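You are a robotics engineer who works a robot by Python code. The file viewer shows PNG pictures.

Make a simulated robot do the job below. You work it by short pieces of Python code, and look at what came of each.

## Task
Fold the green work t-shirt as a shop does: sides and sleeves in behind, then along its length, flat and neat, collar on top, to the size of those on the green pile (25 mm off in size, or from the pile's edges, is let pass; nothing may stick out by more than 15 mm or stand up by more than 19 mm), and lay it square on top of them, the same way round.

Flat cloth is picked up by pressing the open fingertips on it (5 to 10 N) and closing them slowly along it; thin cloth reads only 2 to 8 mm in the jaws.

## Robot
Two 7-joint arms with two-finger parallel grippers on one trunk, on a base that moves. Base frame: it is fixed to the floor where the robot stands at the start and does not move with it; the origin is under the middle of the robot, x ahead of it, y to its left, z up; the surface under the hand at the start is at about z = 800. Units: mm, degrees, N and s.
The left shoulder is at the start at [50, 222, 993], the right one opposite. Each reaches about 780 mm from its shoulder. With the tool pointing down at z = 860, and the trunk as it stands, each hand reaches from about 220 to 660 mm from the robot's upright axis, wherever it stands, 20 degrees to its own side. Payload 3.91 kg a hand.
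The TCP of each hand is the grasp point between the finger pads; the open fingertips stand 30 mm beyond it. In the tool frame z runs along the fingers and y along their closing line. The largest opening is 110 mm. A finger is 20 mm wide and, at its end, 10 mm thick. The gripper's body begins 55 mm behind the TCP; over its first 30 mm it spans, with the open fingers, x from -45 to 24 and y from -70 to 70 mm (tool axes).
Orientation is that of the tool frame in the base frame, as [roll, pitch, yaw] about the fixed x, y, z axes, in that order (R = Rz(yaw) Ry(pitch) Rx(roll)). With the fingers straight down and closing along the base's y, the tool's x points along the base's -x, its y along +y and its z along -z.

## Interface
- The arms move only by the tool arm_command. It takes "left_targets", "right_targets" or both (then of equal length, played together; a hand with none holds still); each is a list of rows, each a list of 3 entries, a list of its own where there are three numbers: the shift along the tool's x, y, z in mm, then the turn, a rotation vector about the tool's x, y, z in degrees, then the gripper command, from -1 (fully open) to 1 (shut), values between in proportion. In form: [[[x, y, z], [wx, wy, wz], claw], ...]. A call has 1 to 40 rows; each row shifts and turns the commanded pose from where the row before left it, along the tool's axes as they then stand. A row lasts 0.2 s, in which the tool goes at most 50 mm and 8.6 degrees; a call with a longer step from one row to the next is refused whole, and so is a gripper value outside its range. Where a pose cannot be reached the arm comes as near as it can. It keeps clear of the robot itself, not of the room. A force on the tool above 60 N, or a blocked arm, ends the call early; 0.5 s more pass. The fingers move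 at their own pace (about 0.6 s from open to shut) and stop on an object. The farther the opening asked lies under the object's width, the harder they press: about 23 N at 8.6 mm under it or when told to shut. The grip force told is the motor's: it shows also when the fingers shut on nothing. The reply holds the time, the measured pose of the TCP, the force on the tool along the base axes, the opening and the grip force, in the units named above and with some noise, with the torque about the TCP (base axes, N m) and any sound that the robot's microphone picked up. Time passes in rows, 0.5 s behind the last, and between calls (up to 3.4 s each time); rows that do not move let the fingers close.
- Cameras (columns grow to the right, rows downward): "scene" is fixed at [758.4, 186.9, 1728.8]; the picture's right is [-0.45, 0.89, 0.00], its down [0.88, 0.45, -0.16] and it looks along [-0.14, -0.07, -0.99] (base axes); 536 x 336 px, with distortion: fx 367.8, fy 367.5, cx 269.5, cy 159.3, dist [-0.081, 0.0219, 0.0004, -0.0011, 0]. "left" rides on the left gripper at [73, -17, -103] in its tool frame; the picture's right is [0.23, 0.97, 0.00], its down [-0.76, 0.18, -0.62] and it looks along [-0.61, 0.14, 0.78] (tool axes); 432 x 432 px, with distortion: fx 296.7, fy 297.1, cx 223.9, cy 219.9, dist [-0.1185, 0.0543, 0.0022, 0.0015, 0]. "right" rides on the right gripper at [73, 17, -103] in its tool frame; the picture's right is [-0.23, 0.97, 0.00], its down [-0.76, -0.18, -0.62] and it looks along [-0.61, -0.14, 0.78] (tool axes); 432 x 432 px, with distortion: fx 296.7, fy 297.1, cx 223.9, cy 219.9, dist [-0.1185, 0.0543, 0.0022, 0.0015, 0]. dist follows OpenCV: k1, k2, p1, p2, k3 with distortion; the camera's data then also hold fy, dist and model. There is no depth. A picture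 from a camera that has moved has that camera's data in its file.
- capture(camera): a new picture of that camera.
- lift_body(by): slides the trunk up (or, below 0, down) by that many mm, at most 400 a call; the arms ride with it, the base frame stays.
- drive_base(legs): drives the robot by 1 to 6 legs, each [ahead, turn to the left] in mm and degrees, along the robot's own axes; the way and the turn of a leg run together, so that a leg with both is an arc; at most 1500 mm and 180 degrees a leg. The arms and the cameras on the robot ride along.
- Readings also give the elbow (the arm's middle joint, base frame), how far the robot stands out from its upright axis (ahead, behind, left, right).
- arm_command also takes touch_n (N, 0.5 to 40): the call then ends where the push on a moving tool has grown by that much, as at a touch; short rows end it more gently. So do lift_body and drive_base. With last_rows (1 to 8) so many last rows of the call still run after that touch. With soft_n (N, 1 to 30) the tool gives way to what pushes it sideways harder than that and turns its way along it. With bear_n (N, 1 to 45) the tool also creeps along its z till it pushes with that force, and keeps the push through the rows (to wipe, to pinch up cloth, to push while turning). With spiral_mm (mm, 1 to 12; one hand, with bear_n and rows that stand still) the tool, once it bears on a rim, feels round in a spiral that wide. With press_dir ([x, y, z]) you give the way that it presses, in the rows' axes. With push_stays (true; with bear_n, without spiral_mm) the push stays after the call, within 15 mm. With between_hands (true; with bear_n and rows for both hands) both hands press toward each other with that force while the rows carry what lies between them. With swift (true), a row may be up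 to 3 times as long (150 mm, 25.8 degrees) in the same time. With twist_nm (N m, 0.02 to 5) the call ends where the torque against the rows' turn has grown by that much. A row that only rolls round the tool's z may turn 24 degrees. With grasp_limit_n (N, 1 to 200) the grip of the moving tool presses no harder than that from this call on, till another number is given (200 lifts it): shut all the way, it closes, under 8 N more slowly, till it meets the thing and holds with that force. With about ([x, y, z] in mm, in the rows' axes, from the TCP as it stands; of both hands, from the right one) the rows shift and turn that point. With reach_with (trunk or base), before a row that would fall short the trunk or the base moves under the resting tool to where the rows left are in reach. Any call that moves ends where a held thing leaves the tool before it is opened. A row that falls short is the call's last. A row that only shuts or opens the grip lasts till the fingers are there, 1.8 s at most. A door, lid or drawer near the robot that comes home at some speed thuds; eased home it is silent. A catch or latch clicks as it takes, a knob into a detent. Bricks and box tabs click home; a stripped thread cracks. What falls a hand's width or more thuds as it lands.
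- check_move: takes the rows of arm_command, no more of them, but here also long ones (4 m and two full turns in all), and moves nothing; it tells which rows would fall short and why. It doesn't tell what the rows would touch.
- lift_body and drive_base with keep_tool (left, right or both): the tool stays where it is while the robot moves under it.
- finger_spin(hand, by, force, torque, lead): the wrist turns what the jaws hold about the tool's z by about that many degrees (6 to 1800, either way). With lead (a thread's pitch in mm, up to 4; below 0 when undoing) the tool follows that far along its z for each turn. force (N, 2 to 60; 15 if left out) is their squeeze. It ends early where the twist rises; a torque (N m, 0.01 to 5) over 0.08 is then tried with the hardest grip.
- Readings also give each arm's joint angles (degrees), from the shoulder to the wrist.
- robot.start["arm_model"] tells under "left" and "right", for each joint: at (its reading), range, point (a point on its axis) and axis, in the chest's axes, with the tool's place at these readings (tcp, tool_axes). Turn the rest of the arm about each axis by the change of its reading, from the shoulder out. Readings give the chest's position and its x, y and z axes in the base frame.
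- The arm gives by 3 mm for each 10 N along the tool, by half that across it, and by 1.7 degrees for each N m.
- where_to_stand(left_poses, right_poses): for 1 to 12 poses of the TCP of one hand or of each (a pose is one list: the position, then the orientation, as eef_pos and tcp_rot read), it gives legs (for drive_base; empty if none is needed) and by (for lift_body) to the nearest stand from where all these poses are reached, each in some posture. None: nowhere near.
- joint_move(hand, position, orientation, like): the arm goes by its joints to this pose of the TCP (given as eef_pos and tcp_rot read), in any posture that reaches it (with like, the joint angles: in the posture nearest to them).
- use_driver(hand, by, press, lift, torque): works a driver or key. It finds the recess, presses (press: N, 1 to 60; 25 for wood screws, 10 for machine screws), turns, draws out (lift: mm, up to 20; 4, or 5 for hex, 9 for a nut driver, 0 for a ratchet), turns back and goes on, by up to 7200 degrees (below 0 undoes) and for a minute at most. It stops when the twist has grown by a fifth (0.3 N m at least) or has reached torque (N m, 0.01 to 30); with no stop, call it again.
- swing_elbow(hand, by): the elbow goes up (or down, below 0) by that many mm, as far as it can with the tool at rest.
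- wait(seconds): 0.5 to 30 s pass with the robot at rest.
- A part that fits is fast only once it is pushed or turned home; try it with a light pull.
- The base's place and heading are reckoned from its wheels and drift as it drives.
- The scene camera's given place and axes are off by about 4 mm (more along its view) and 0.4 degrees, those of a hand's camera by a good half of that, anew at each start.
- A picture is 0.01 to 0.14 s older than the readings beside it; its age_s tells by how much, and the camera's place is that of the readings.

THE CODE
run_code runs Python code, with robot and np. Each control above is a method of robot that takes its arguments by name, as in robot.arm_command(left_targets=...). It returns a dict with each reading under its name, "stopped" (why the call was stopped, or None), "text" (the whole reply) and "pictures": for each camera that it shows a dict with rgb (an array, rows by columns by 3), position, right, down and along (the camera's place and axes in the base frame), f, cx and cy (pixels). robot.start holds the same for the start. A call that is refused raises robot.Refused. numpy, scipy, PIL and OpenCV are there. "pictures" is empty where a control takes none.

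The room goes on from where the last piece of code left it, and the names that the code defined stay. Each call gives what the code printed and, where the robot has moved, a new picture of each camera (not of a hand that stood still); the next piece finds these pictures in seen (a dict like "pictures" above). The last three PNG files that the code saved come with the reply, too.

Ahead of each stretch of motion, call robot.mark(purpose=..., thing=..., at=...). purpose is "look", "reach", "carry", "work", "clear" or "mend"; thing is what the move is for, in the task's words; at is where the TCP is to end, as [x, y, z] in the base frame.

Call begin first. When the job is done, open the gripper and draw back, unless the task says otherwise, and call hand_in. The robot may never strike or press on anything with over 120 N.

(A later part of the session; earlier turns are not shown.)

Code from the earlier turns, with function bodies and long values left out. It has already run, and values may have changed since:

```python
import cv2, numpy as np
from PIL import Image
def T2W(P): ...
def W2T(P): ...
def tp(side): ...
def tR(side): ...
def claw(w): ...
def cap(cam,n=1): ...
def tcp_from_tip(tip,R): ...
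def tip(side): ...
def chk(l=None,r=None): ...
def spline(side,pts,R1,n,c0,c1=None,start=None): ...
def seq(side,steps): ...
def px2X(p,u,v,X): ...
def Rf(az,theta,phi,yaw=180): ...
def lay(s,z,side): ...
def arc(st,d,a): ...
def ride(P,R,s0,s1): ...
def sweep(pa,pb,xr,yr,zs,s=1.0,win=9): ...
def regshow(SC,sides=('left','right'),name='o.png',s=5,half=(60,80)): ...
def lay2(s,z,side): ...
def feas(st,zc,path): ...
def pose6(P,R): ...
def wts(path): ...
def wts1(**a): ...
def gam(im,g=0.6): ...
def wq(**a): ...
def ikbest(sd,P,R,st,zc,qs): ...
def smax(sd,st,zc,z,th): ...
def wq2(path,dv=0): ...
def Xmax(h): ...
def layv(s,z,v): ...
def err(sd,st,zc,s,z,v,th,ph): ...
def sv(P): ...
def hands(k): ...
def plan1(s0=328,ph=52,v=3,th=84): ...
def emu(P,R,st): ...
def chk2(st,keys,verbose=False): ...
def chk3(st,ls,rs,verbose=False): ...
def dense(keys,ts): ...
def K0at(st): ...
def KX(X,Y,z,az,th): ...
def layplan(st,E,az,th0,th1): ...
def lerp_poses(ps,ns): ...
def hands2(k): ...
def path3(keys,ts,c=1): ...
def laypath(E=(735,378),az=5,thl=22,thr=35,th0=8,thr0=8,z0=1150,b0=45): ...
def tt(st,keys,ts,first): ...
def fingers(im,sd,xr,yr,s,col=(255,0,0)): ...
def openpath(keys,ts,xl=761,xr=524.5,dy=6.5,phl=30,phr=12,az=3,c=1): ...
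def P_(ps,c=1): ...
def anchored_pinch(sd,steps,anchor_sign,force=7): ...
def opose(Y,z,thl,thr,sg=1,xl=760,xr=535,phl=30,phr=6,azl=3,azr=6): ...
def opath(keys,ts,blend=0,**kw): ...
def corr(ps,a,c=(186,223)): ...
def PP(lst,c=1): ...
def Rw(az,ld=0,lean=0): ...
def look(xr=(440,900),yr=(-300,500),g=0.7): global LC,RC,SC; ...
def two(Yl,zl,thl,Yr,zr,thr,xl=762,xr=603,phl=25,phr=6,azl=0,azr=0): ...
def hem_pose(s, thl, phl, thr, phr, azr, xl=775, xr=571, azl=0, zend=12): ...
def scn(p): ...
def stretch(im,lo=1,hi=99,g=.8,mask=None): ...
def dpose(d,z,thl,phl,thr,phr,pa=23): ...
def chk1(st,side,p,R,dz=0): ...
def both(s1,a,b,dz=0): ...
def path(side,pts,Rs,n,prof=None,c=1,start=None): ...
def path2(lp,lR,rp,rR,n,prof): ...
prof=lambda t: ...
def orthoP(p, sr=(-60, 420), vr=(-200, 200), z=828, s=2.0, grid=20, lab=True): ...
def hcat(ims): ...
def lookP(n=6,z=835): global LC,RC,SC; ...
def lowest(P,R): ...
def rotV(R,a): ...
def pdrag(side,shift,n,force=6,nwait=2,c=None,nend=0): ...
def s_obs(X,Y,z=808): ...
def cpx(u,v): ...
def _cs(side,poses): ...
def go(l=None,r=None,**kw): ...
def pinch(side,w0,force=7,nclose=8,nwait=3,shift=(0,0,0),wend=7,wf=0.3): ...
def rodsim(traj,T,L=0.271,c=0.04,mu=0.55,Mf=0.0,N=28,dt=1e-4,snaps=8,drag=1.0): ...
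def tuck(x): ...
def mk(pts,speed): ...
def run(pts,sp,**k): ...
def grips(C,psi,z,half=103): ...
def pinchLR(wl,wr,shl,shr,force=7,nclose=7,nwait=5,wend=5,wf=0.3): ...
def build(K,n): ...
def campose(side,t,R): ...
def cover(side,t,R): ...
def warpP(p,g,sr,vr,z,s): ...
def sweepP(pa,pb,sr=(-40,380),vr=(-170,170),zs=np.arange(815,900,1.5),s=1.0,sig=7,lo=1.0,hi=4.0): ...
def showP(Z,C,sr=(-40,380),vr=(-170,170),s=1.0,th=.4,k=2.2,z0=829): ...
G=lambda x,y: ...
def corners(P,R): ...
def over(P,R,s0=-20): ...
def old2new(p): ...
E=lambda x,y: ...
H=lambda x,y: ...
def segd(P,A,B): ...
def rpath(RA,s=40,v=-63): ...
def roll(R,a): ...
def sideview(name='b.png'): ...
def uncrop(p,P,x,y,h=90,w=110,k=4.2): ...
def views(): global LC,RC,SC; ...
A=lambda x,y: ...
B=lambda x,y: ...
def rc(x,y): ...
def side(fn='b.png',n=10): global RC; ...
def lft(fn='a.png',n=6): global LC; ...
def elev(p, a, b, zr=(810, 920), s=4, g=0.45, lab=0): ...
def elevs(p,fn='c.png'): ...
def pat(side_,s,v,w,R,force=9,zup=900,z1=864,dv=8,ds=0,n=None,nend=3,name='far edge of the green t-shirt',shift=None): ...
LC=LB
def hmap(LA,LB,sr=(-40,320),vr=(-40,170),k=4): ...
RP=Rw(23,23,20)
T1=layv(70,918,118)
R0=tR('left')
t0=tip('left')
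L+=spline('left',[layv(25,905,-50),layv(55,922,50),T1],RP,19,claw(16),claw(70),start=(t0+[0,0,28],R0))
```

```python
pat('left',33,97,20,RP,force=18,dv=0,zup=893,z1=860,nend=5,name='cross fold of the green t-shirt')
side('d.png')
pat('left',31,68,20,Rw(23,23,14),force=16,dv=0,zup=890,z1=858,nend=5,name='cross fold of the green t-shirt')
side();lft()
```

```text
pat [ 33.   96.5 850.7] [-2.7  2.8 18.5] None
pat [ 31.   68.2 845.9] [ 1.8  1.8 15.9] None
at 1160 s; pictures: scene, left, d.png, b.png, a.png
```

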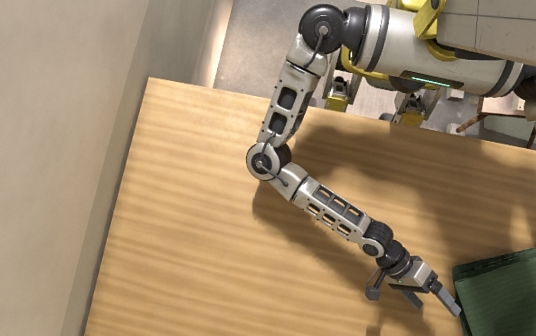

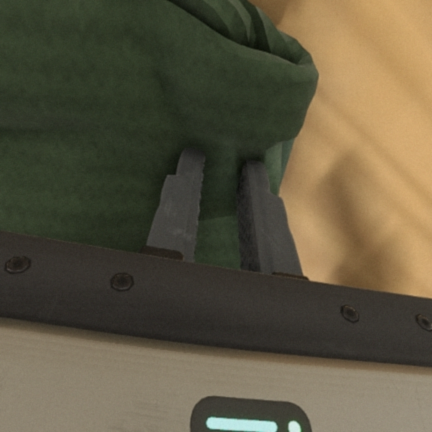

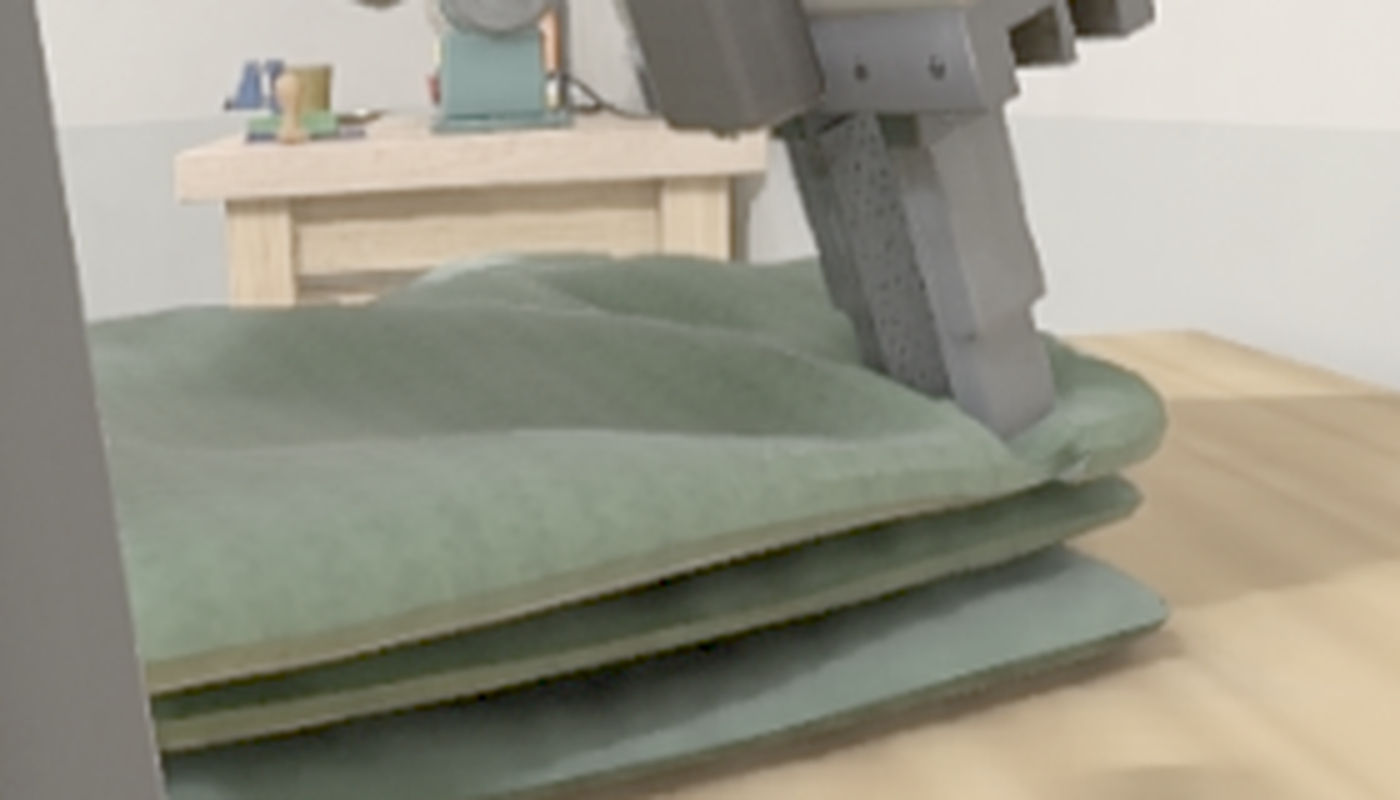

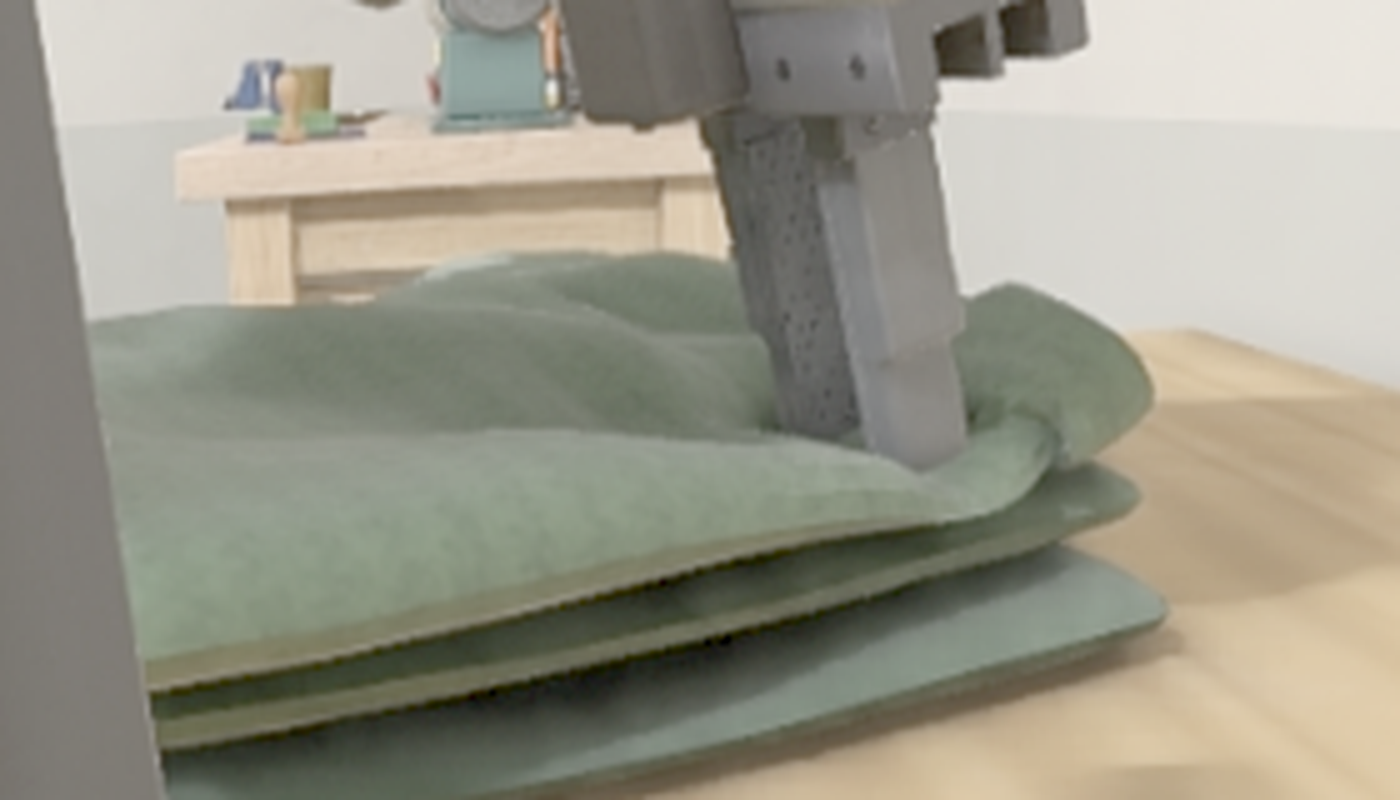

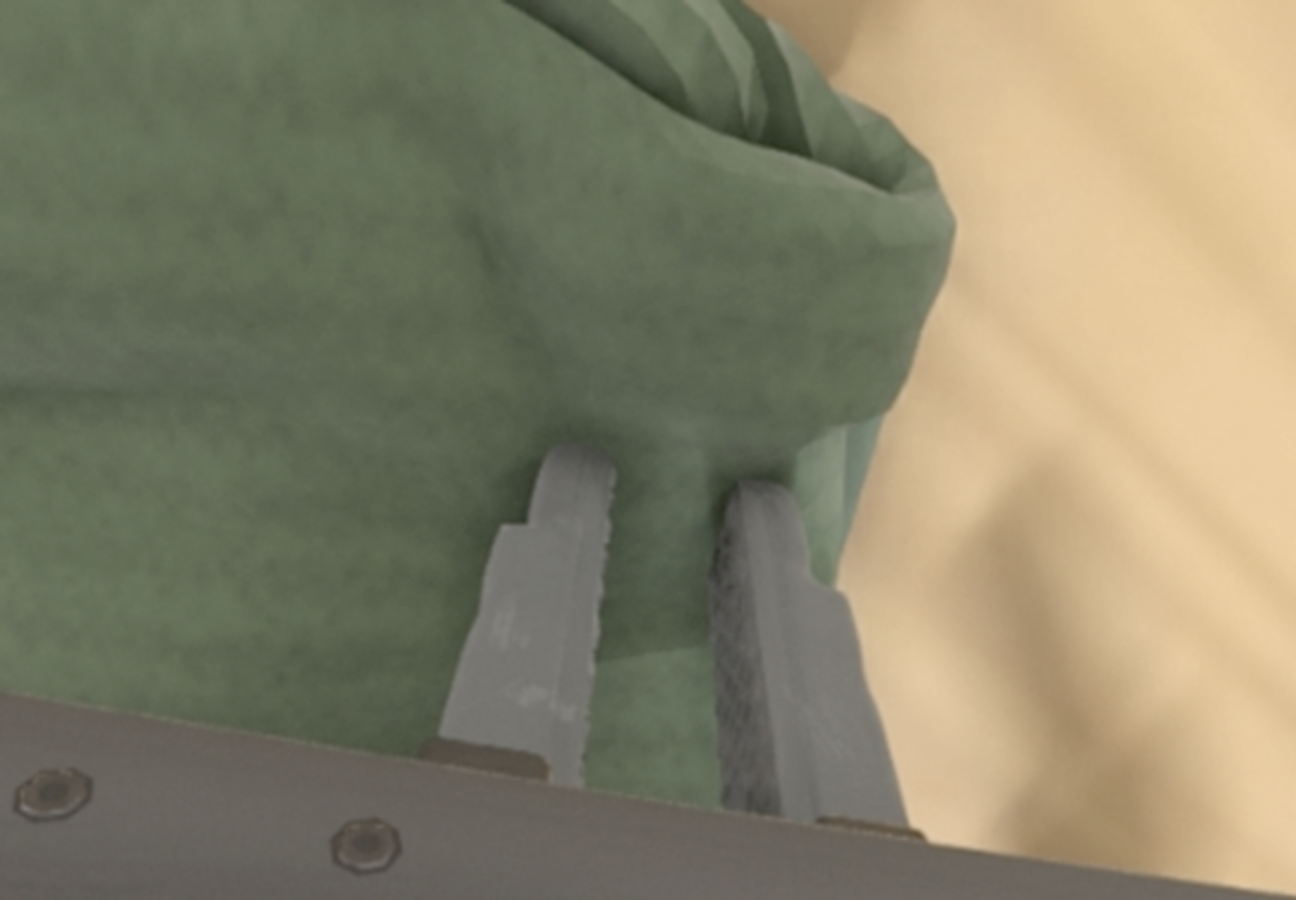

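```python
pat('left',134,127,22,RP,force=18,dv=3,zup=900,z1=862,nend=5)
side('d.png')
pat('left',197,124,24,Rw(27,27,20),force=18,dv=3,zup=898,z1=862,nend=5)
side();lft()
```

```text
pat [133.1 127.2 851.3] [ 0.9 -2.7 17.5] None
pat [198.  123.5 850.8] [-1.1 -1.  17.5] None
at 1170 s; pictures: scene, left, d.png, b.png, a.png
```

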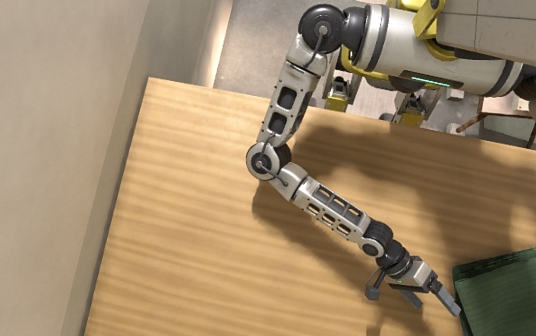

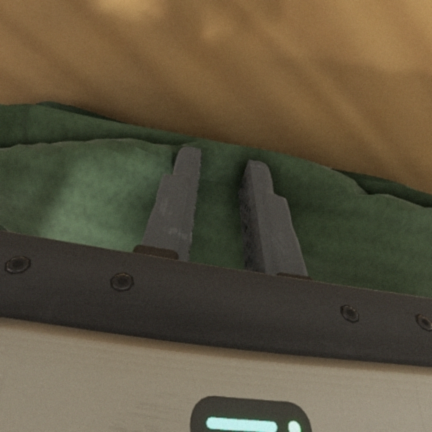

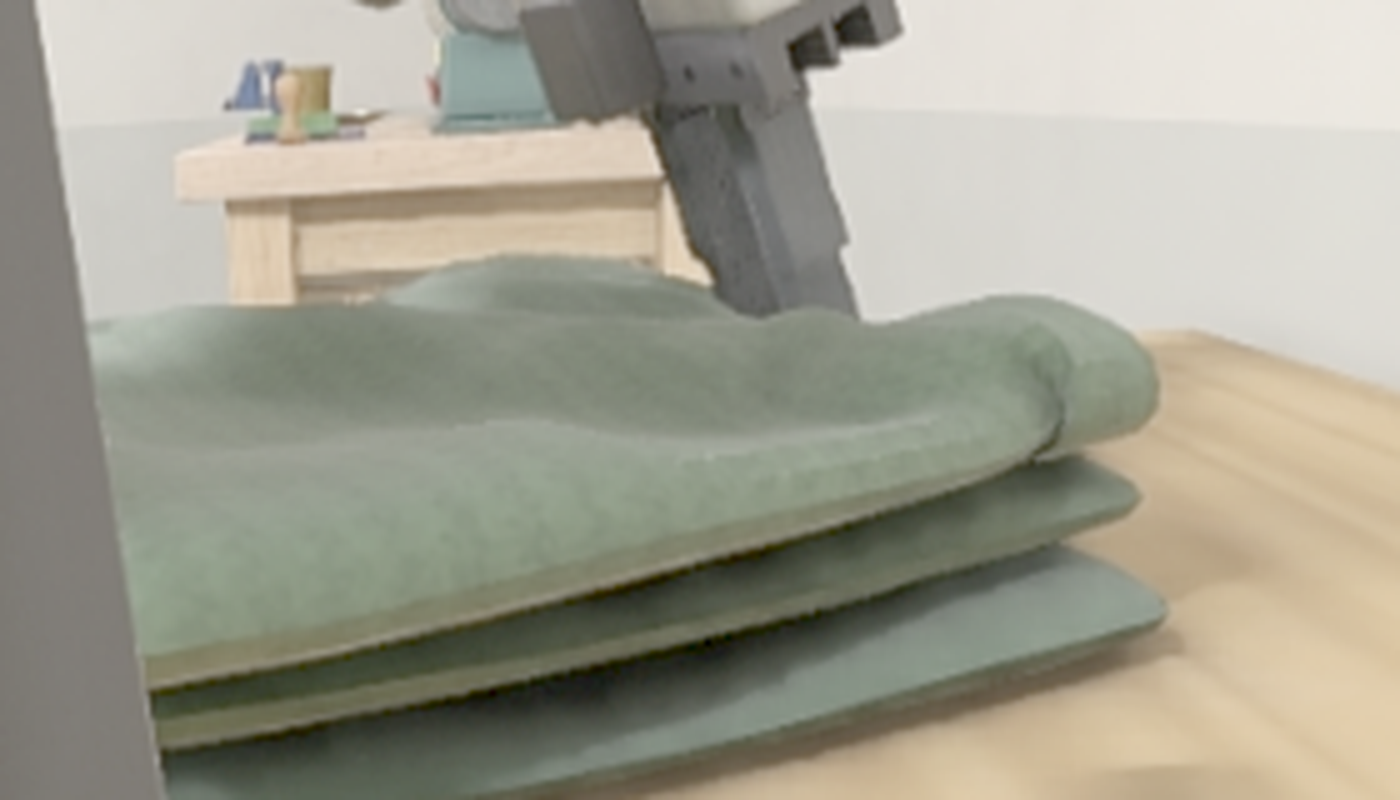

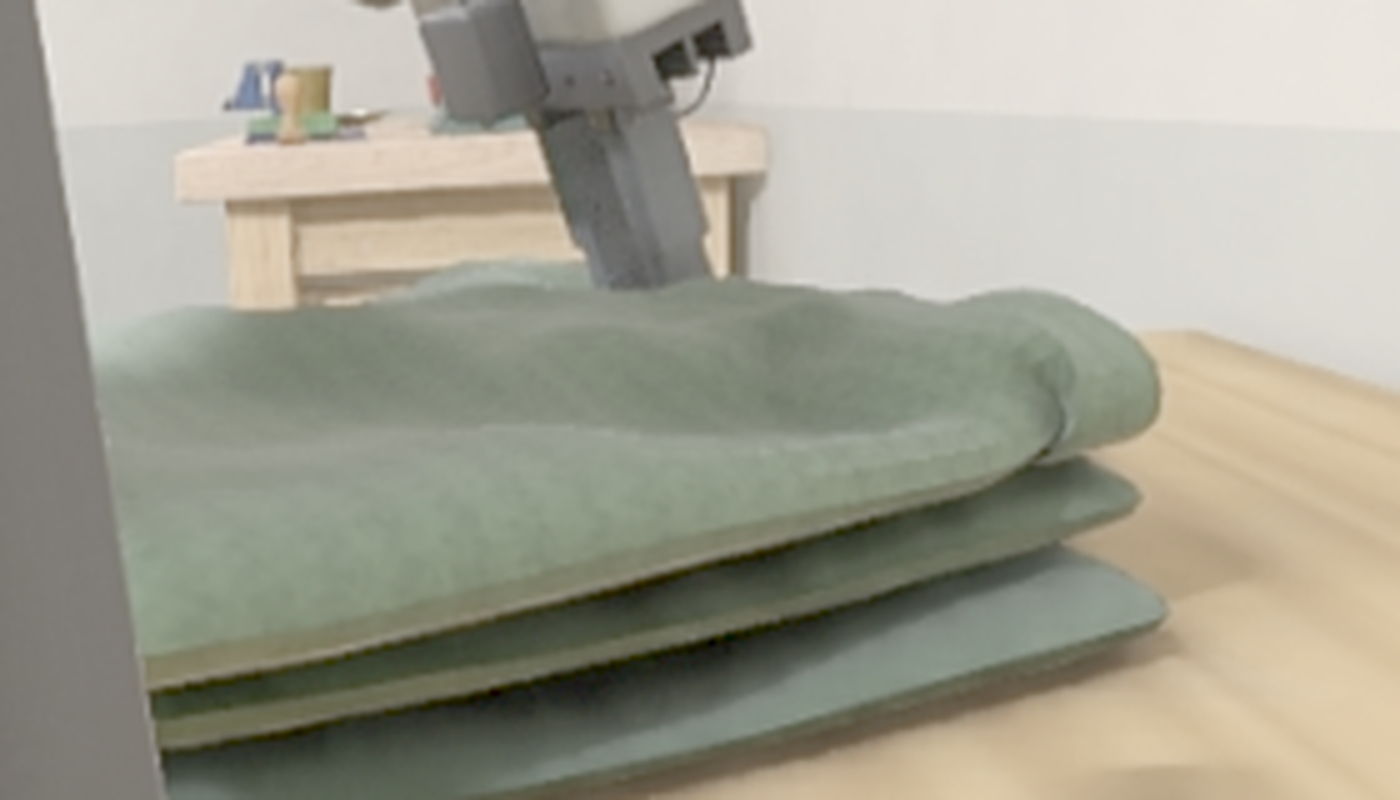

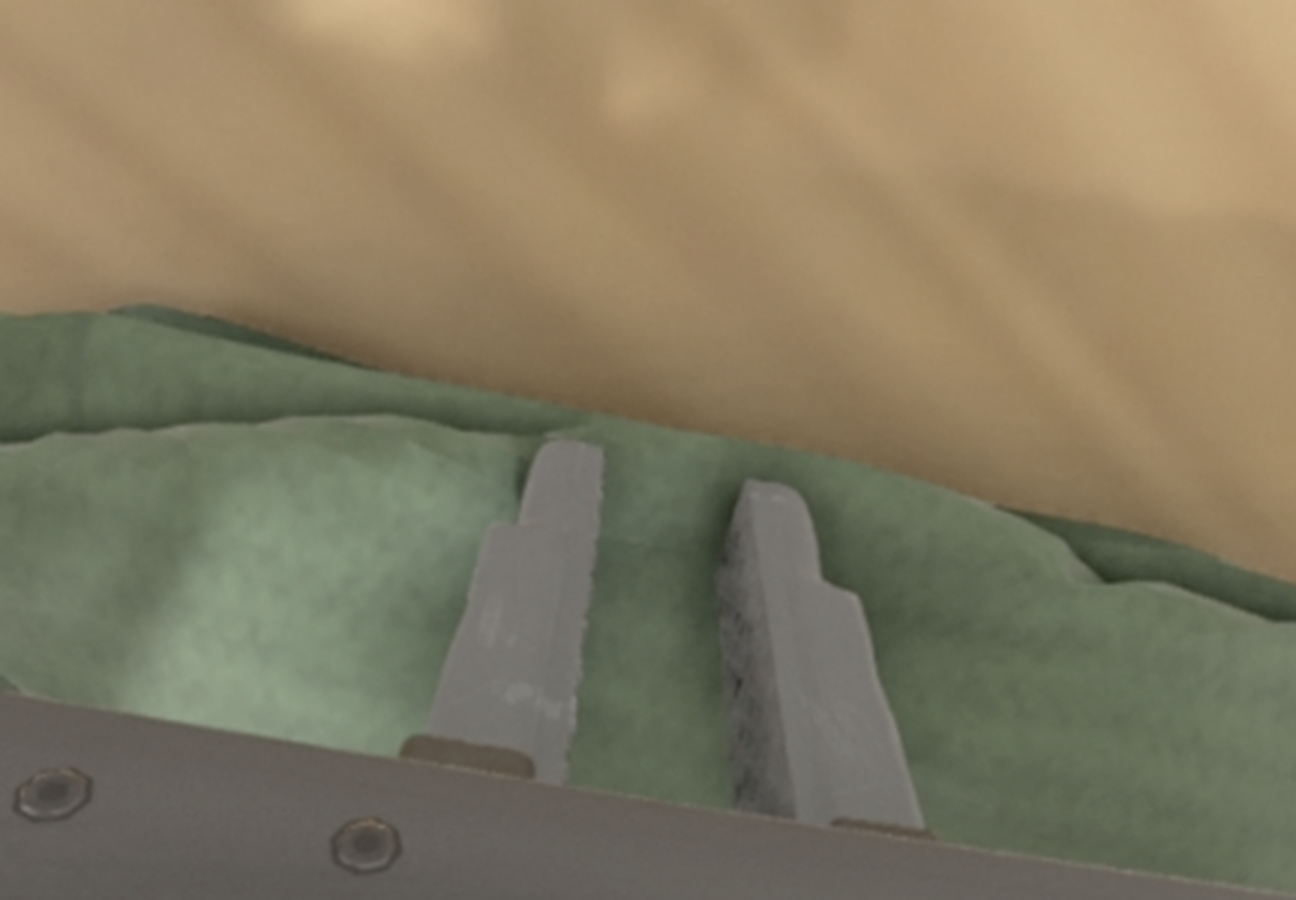

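```python
pat('left',250,114,22,Rw(36,36,20),force=18,dv=3,zup=893,z1=860,nend=5)
RL=Rw(24,24,42);T1=layv(215,1035,-65);T2=layv(130,1035,-65)
robot.mark(purpose='look',thing='green t-shirt on the pile',at=T2W(tcp_from_tip(T2,RL)).tolist())
L=spline('left',[layv(249,895,108),layv(235,975,30),T1],RL,14,claw(22),claw(108))
if chk(L): o=go(L)
LA=cap('left',24)
L=spline('left',[T2],RL,5,claw(108))
if chk(L): o=go(L)
LB=cap('left',24);LC=LB
Z,C=sweepP(LA,LB,zs=np.arange(825,905,1.),sig=6)
Image.fromarray(showP(Z,C,k=3,z0=839,th=.35)).save('c.png')
Image.fromarray(np.hstack([gam(LA['rgb'][:300],.6),gam(LB['rgb'][:300],.6)])).resize((1728,600),Image.LANCZOS).save('a.png')
RC=cap('right',20);elevs(RC,'b.png')
```

```text
pat [249.9 113.5 850.5] [-0.1 -2.3 17.1] None
L (np.float64(25.0), np.float64(2.12))
every row is in reach
stopped: None t 1177.5
  left [ 784.6  653.7 1049.3] F [ 3.  -1.8 -1. ] w 107.6 gf 0.1 elb [ 441.  738. 1081.] q [  76.   88.  -51.  119.   68.  -88. -127.]
  right [886.2 344.9 901.7] F [-3.9  0.1 -0.4] w 98.7 gf 0.0 elb [645. -62. 918.] q [  56.   14.  -72.   89. -157.   22.  106.]
  stand [353.5 220.3  -0.9] chest [277.4, 310.1, 1075.8]
L (np.float64(20.4), np.float64(0.2))
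every row is in reach
stopped: None t 1179.0
  left [ 816.   574.8 1056.7] F [ 2.4 -0.2  1.3] w 107.6 gf 0.0 elb [ 526.  715. 1069.] q [  81.   70.  -54.  120.   60. -100. -117.]
  right [886.  345.  901.6] F [-4.4 -0.6 -0.2] w 98.7 gf 0.0 elb [645. -62. 918.] q [  56.   14.  -72.   89. -157.   22.  106.]
  stand [353.4 220.4  -0.9] chest [277.4, 310.2, 1075.8]
at 1179 s; pictures: scene, left, c.png, a.png, b.png
```

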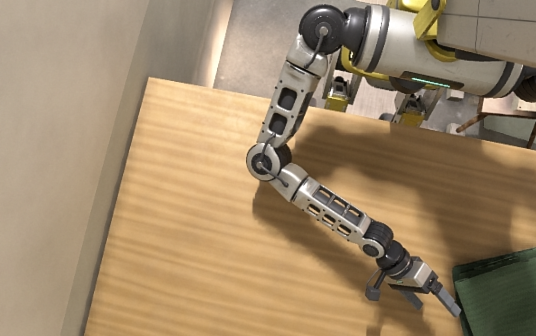

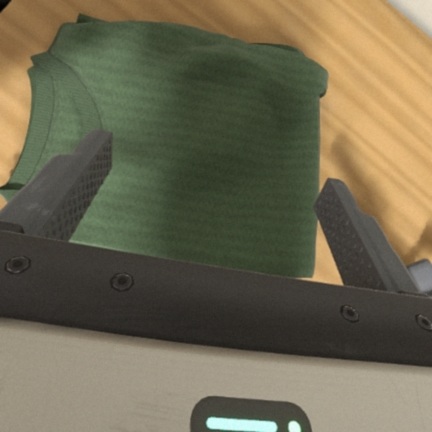

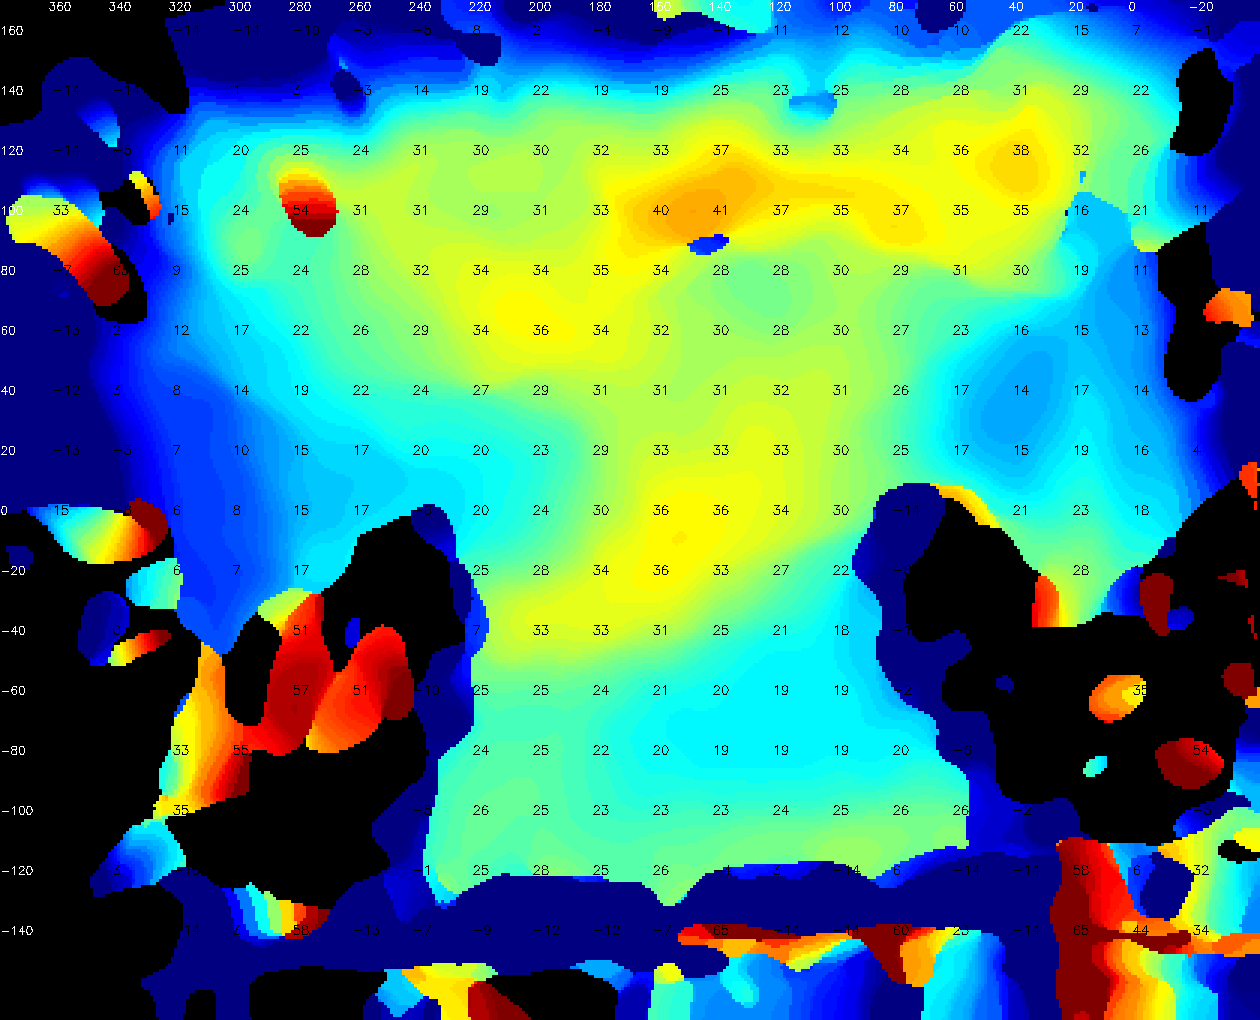

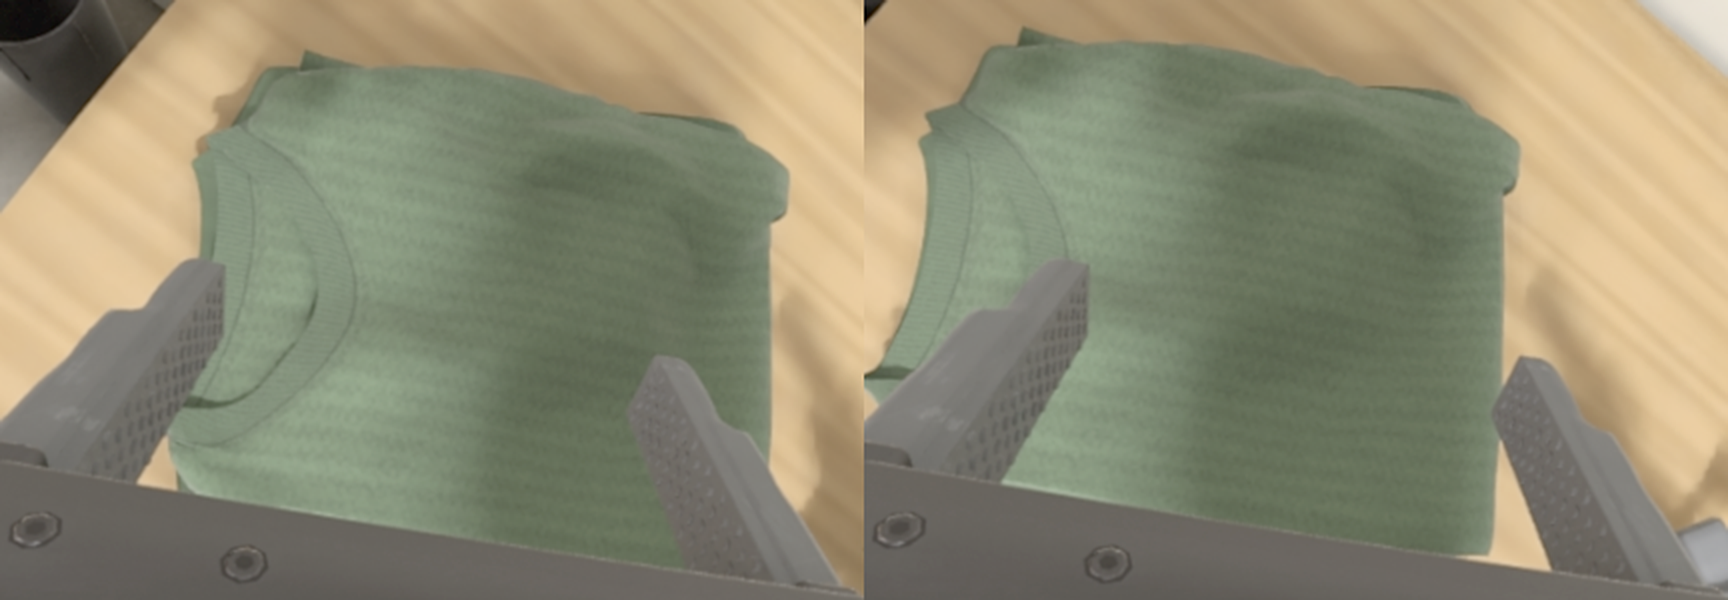

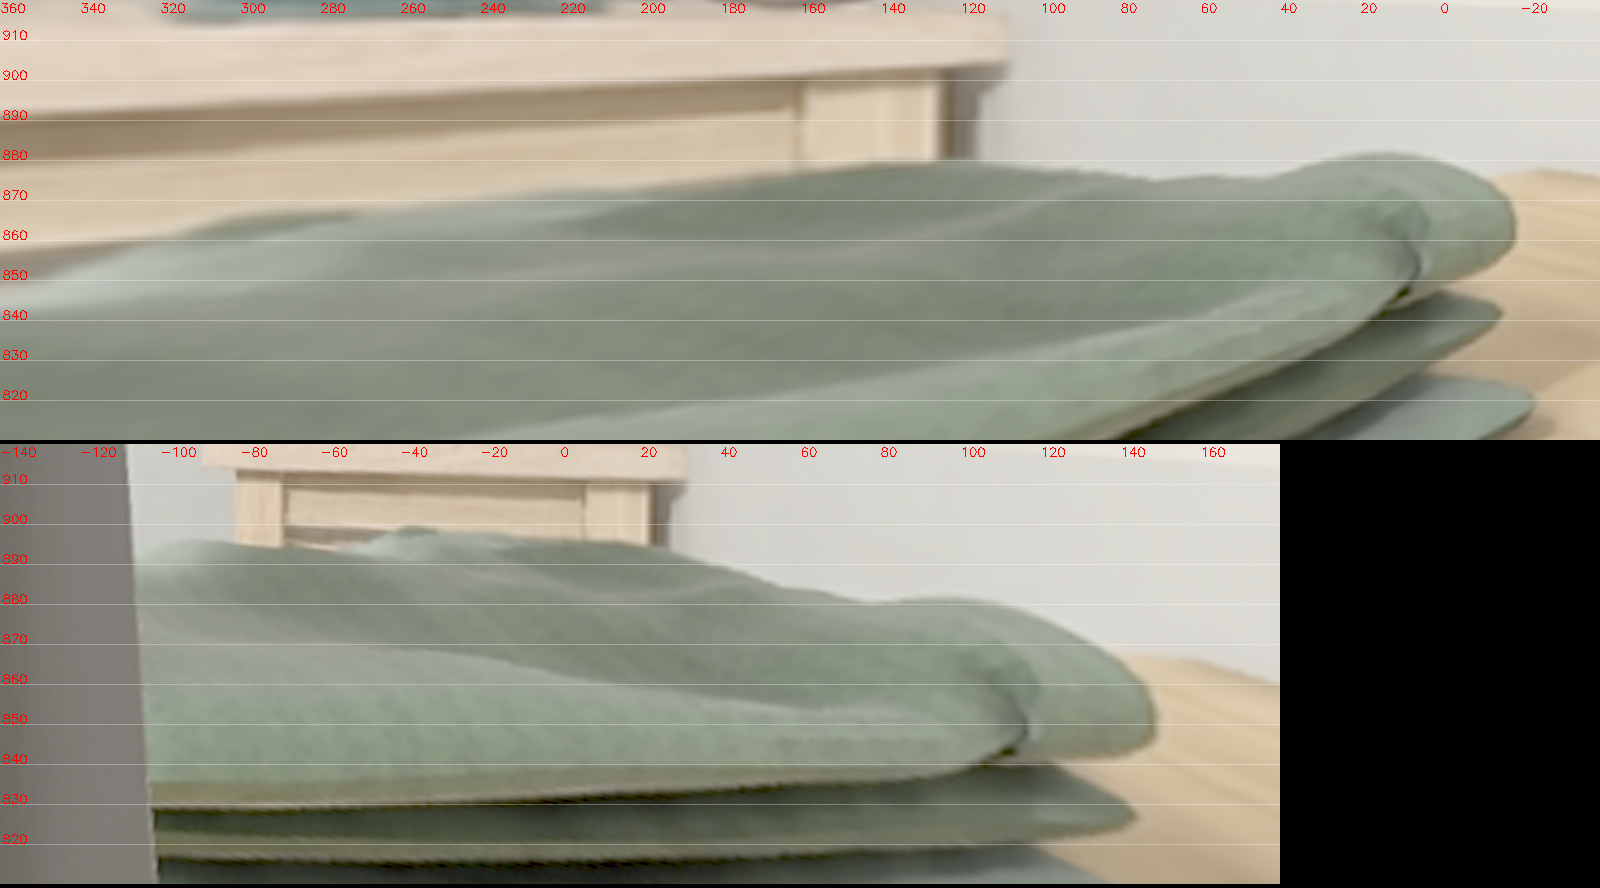

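```python
pat('left',149,107,20,RP,force=20,dv=0,zup=910,z1=862,nend=6,name='hump on the green t-shirt',n=14)
side();lft()
```

```text
pat [147.8 107.  851.7] [ 1.3  1.5 20.2] None
at 1185 s; pictures: scene, left, b.png, a.png
```

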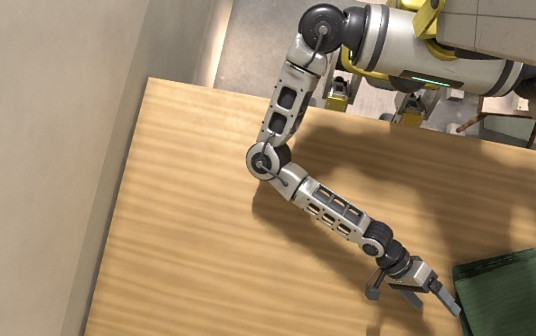

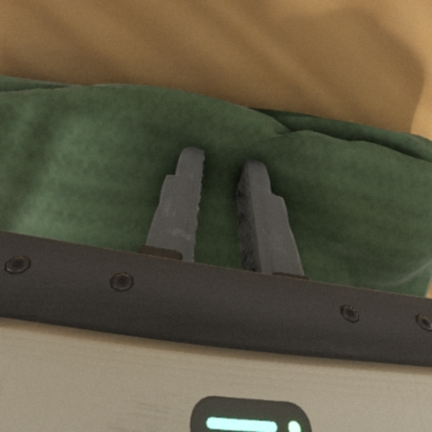

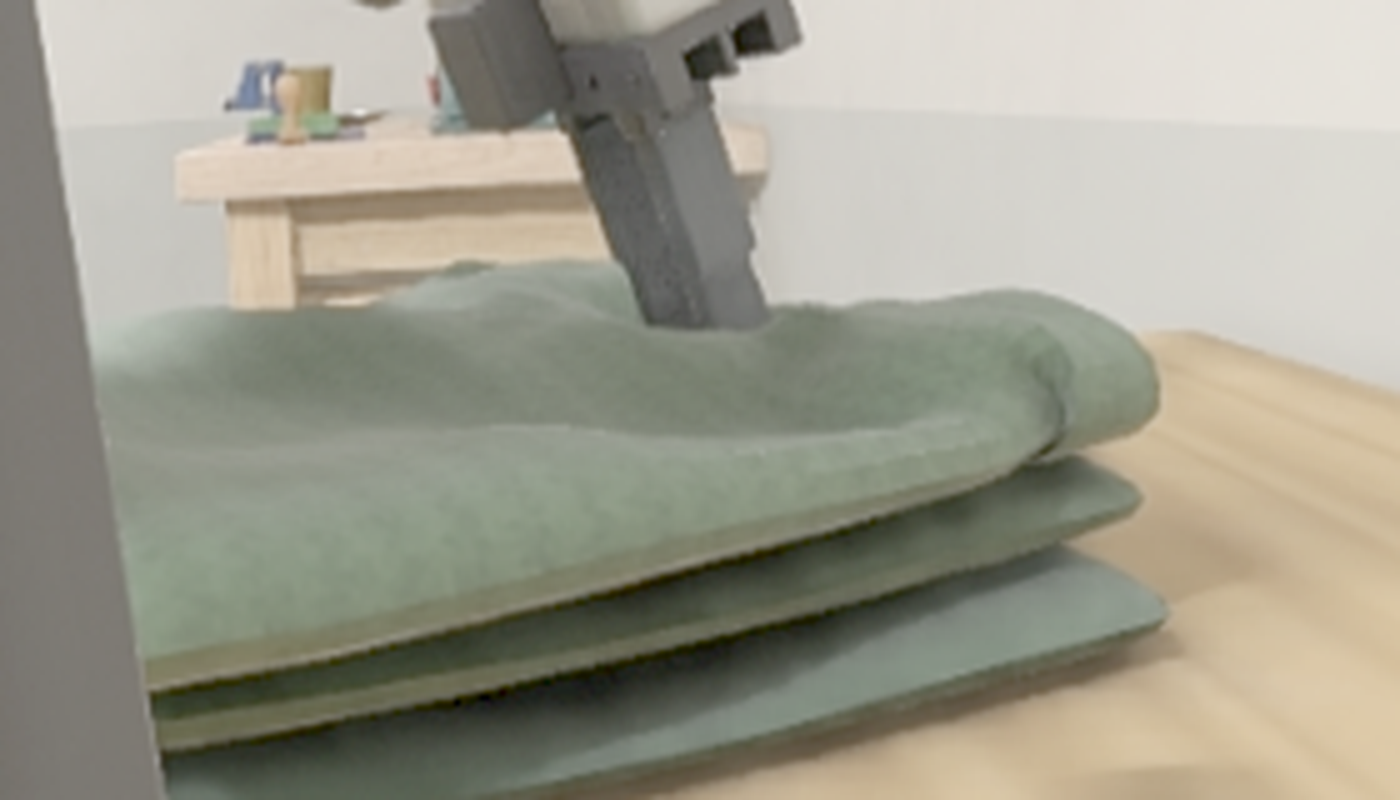

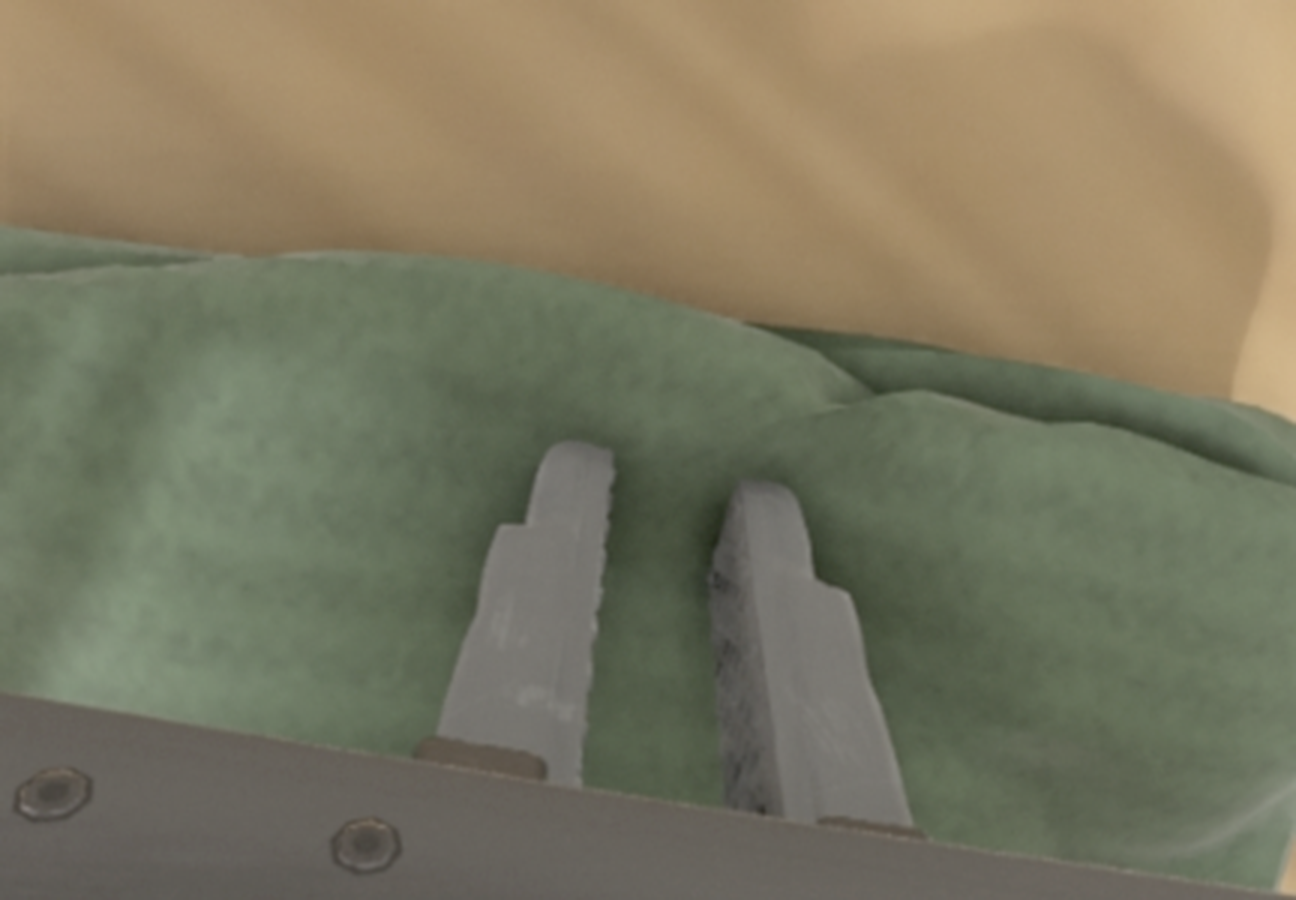

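```python
pat('left',50,135,14,Rw(23,23,21),force=20,dv=10,zup=900,z1=862,nend=8,name='far fold corner of the green t-shirt')
side();lft()
```

```text
pat [ 50.5 134.  850.8] [-4.2  2.6 20. ] None
at 1191 s; pictures: scene, left, b.png, a.png
```

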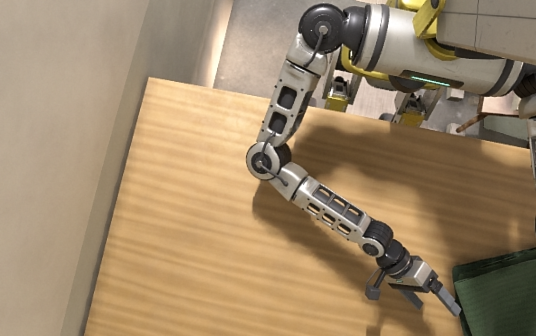

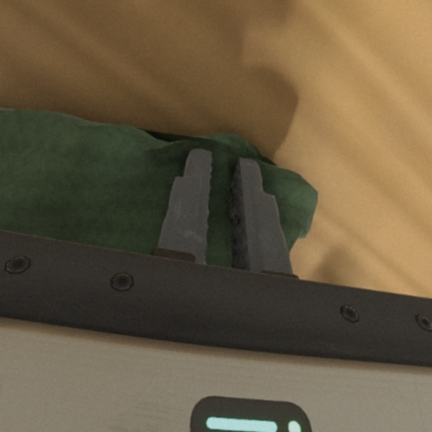

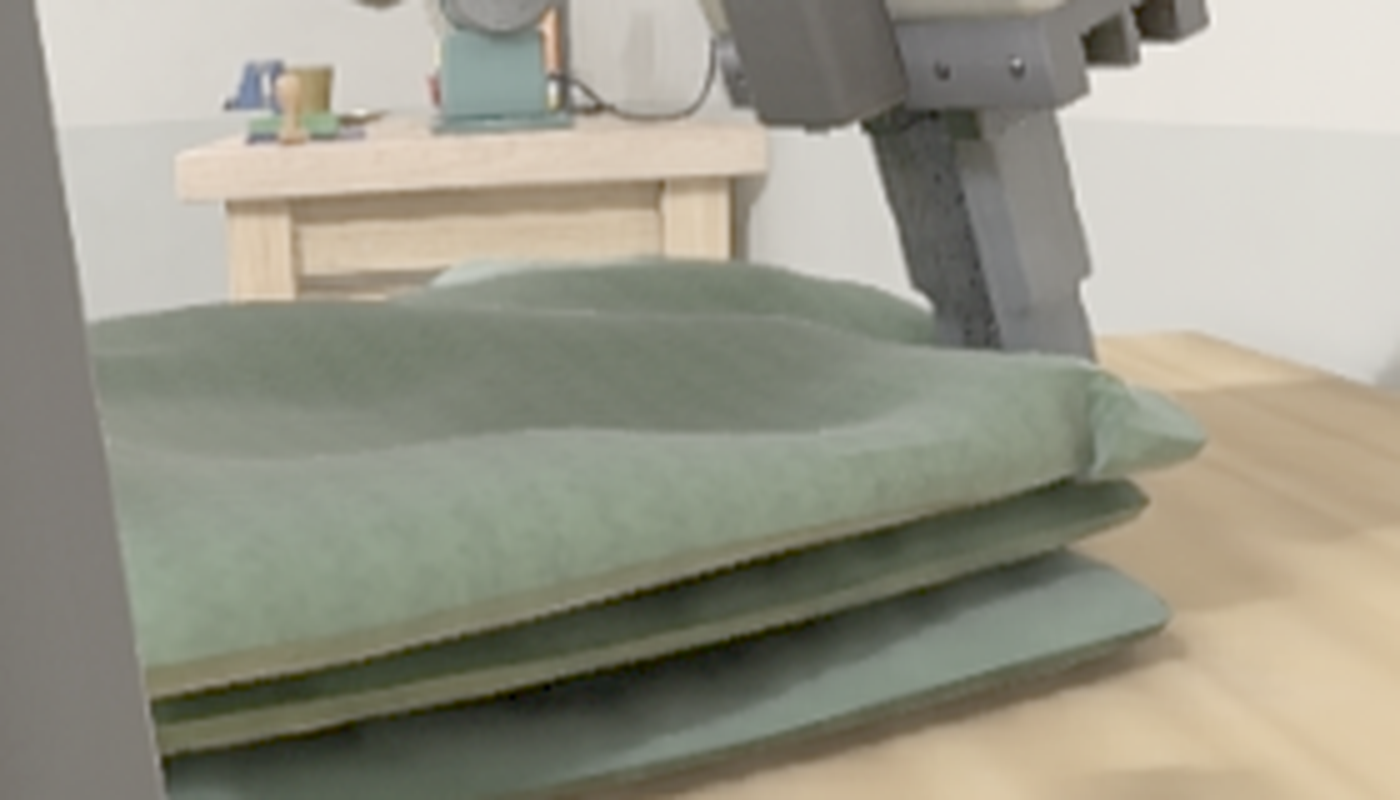

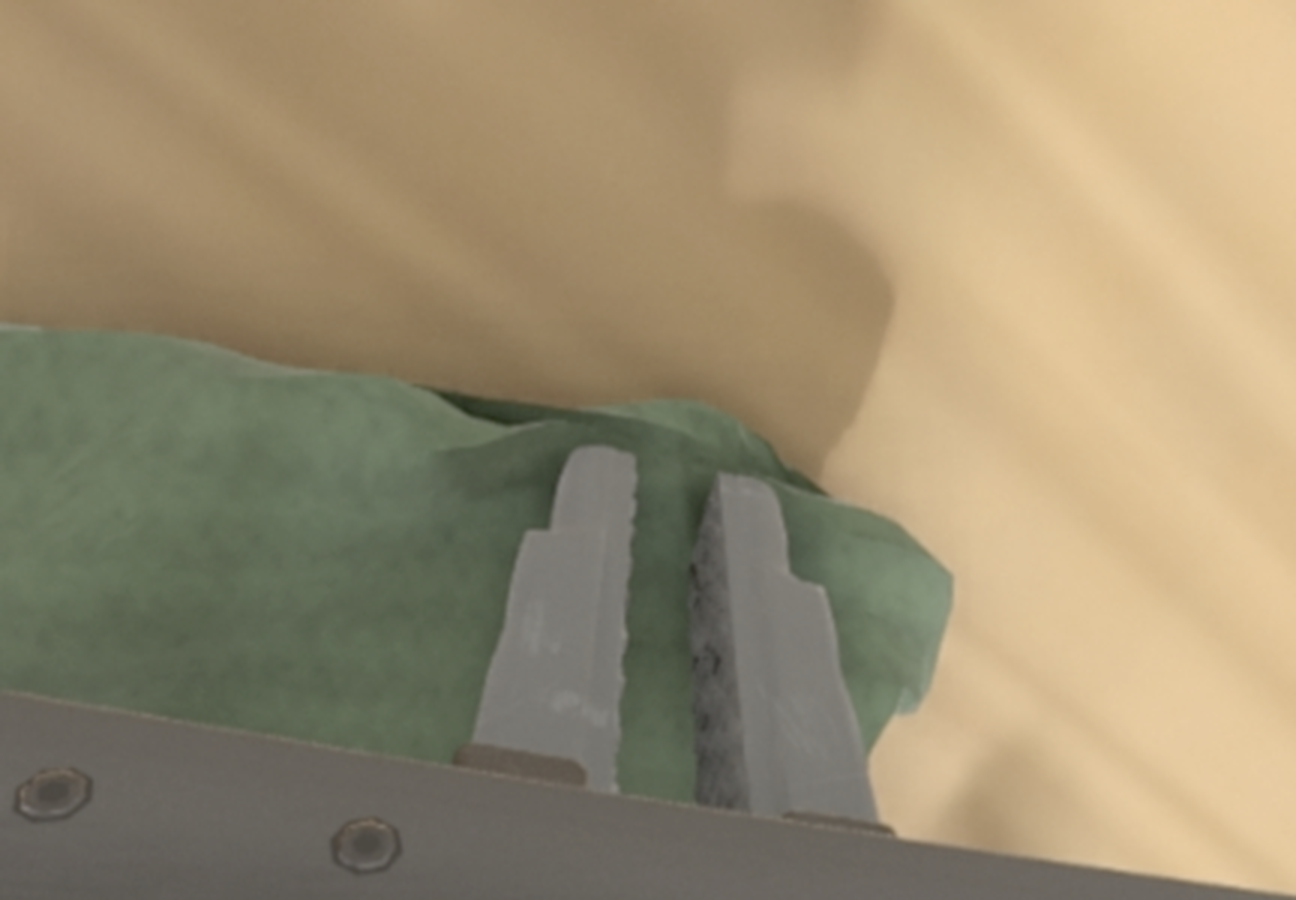

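```python
pat('left',200,66,26,Rw(25,25,12),force=20,dv=0,zup=900,z1=860,nend=5,name='hump on the green t-shirt')
side('d.png')
pat('left',143,8,24,Rw(23,23,4),force=20,dv=0,zup=897,z1=860,nend=5,name='hump on the green t-shirt')
side('e.png')
pat('left',180,-30,34,Rw(23,23,0),force=20,dv=0,zup=895,z1=860,nend=5,name='hump on the green t-shirt')
side()
```

```text
pat [197.7  66.2 848.1] [ 1.9 -1.3 19.7] None
pat [146.    7.5 848.6] [-0.8  3.8 21.2] None
pat [178.6 -29.9 847.8] [-1.9 -1.2 20.9] None
at 1207 s; pictures: scene, left, d.png, e.png, b.png
```

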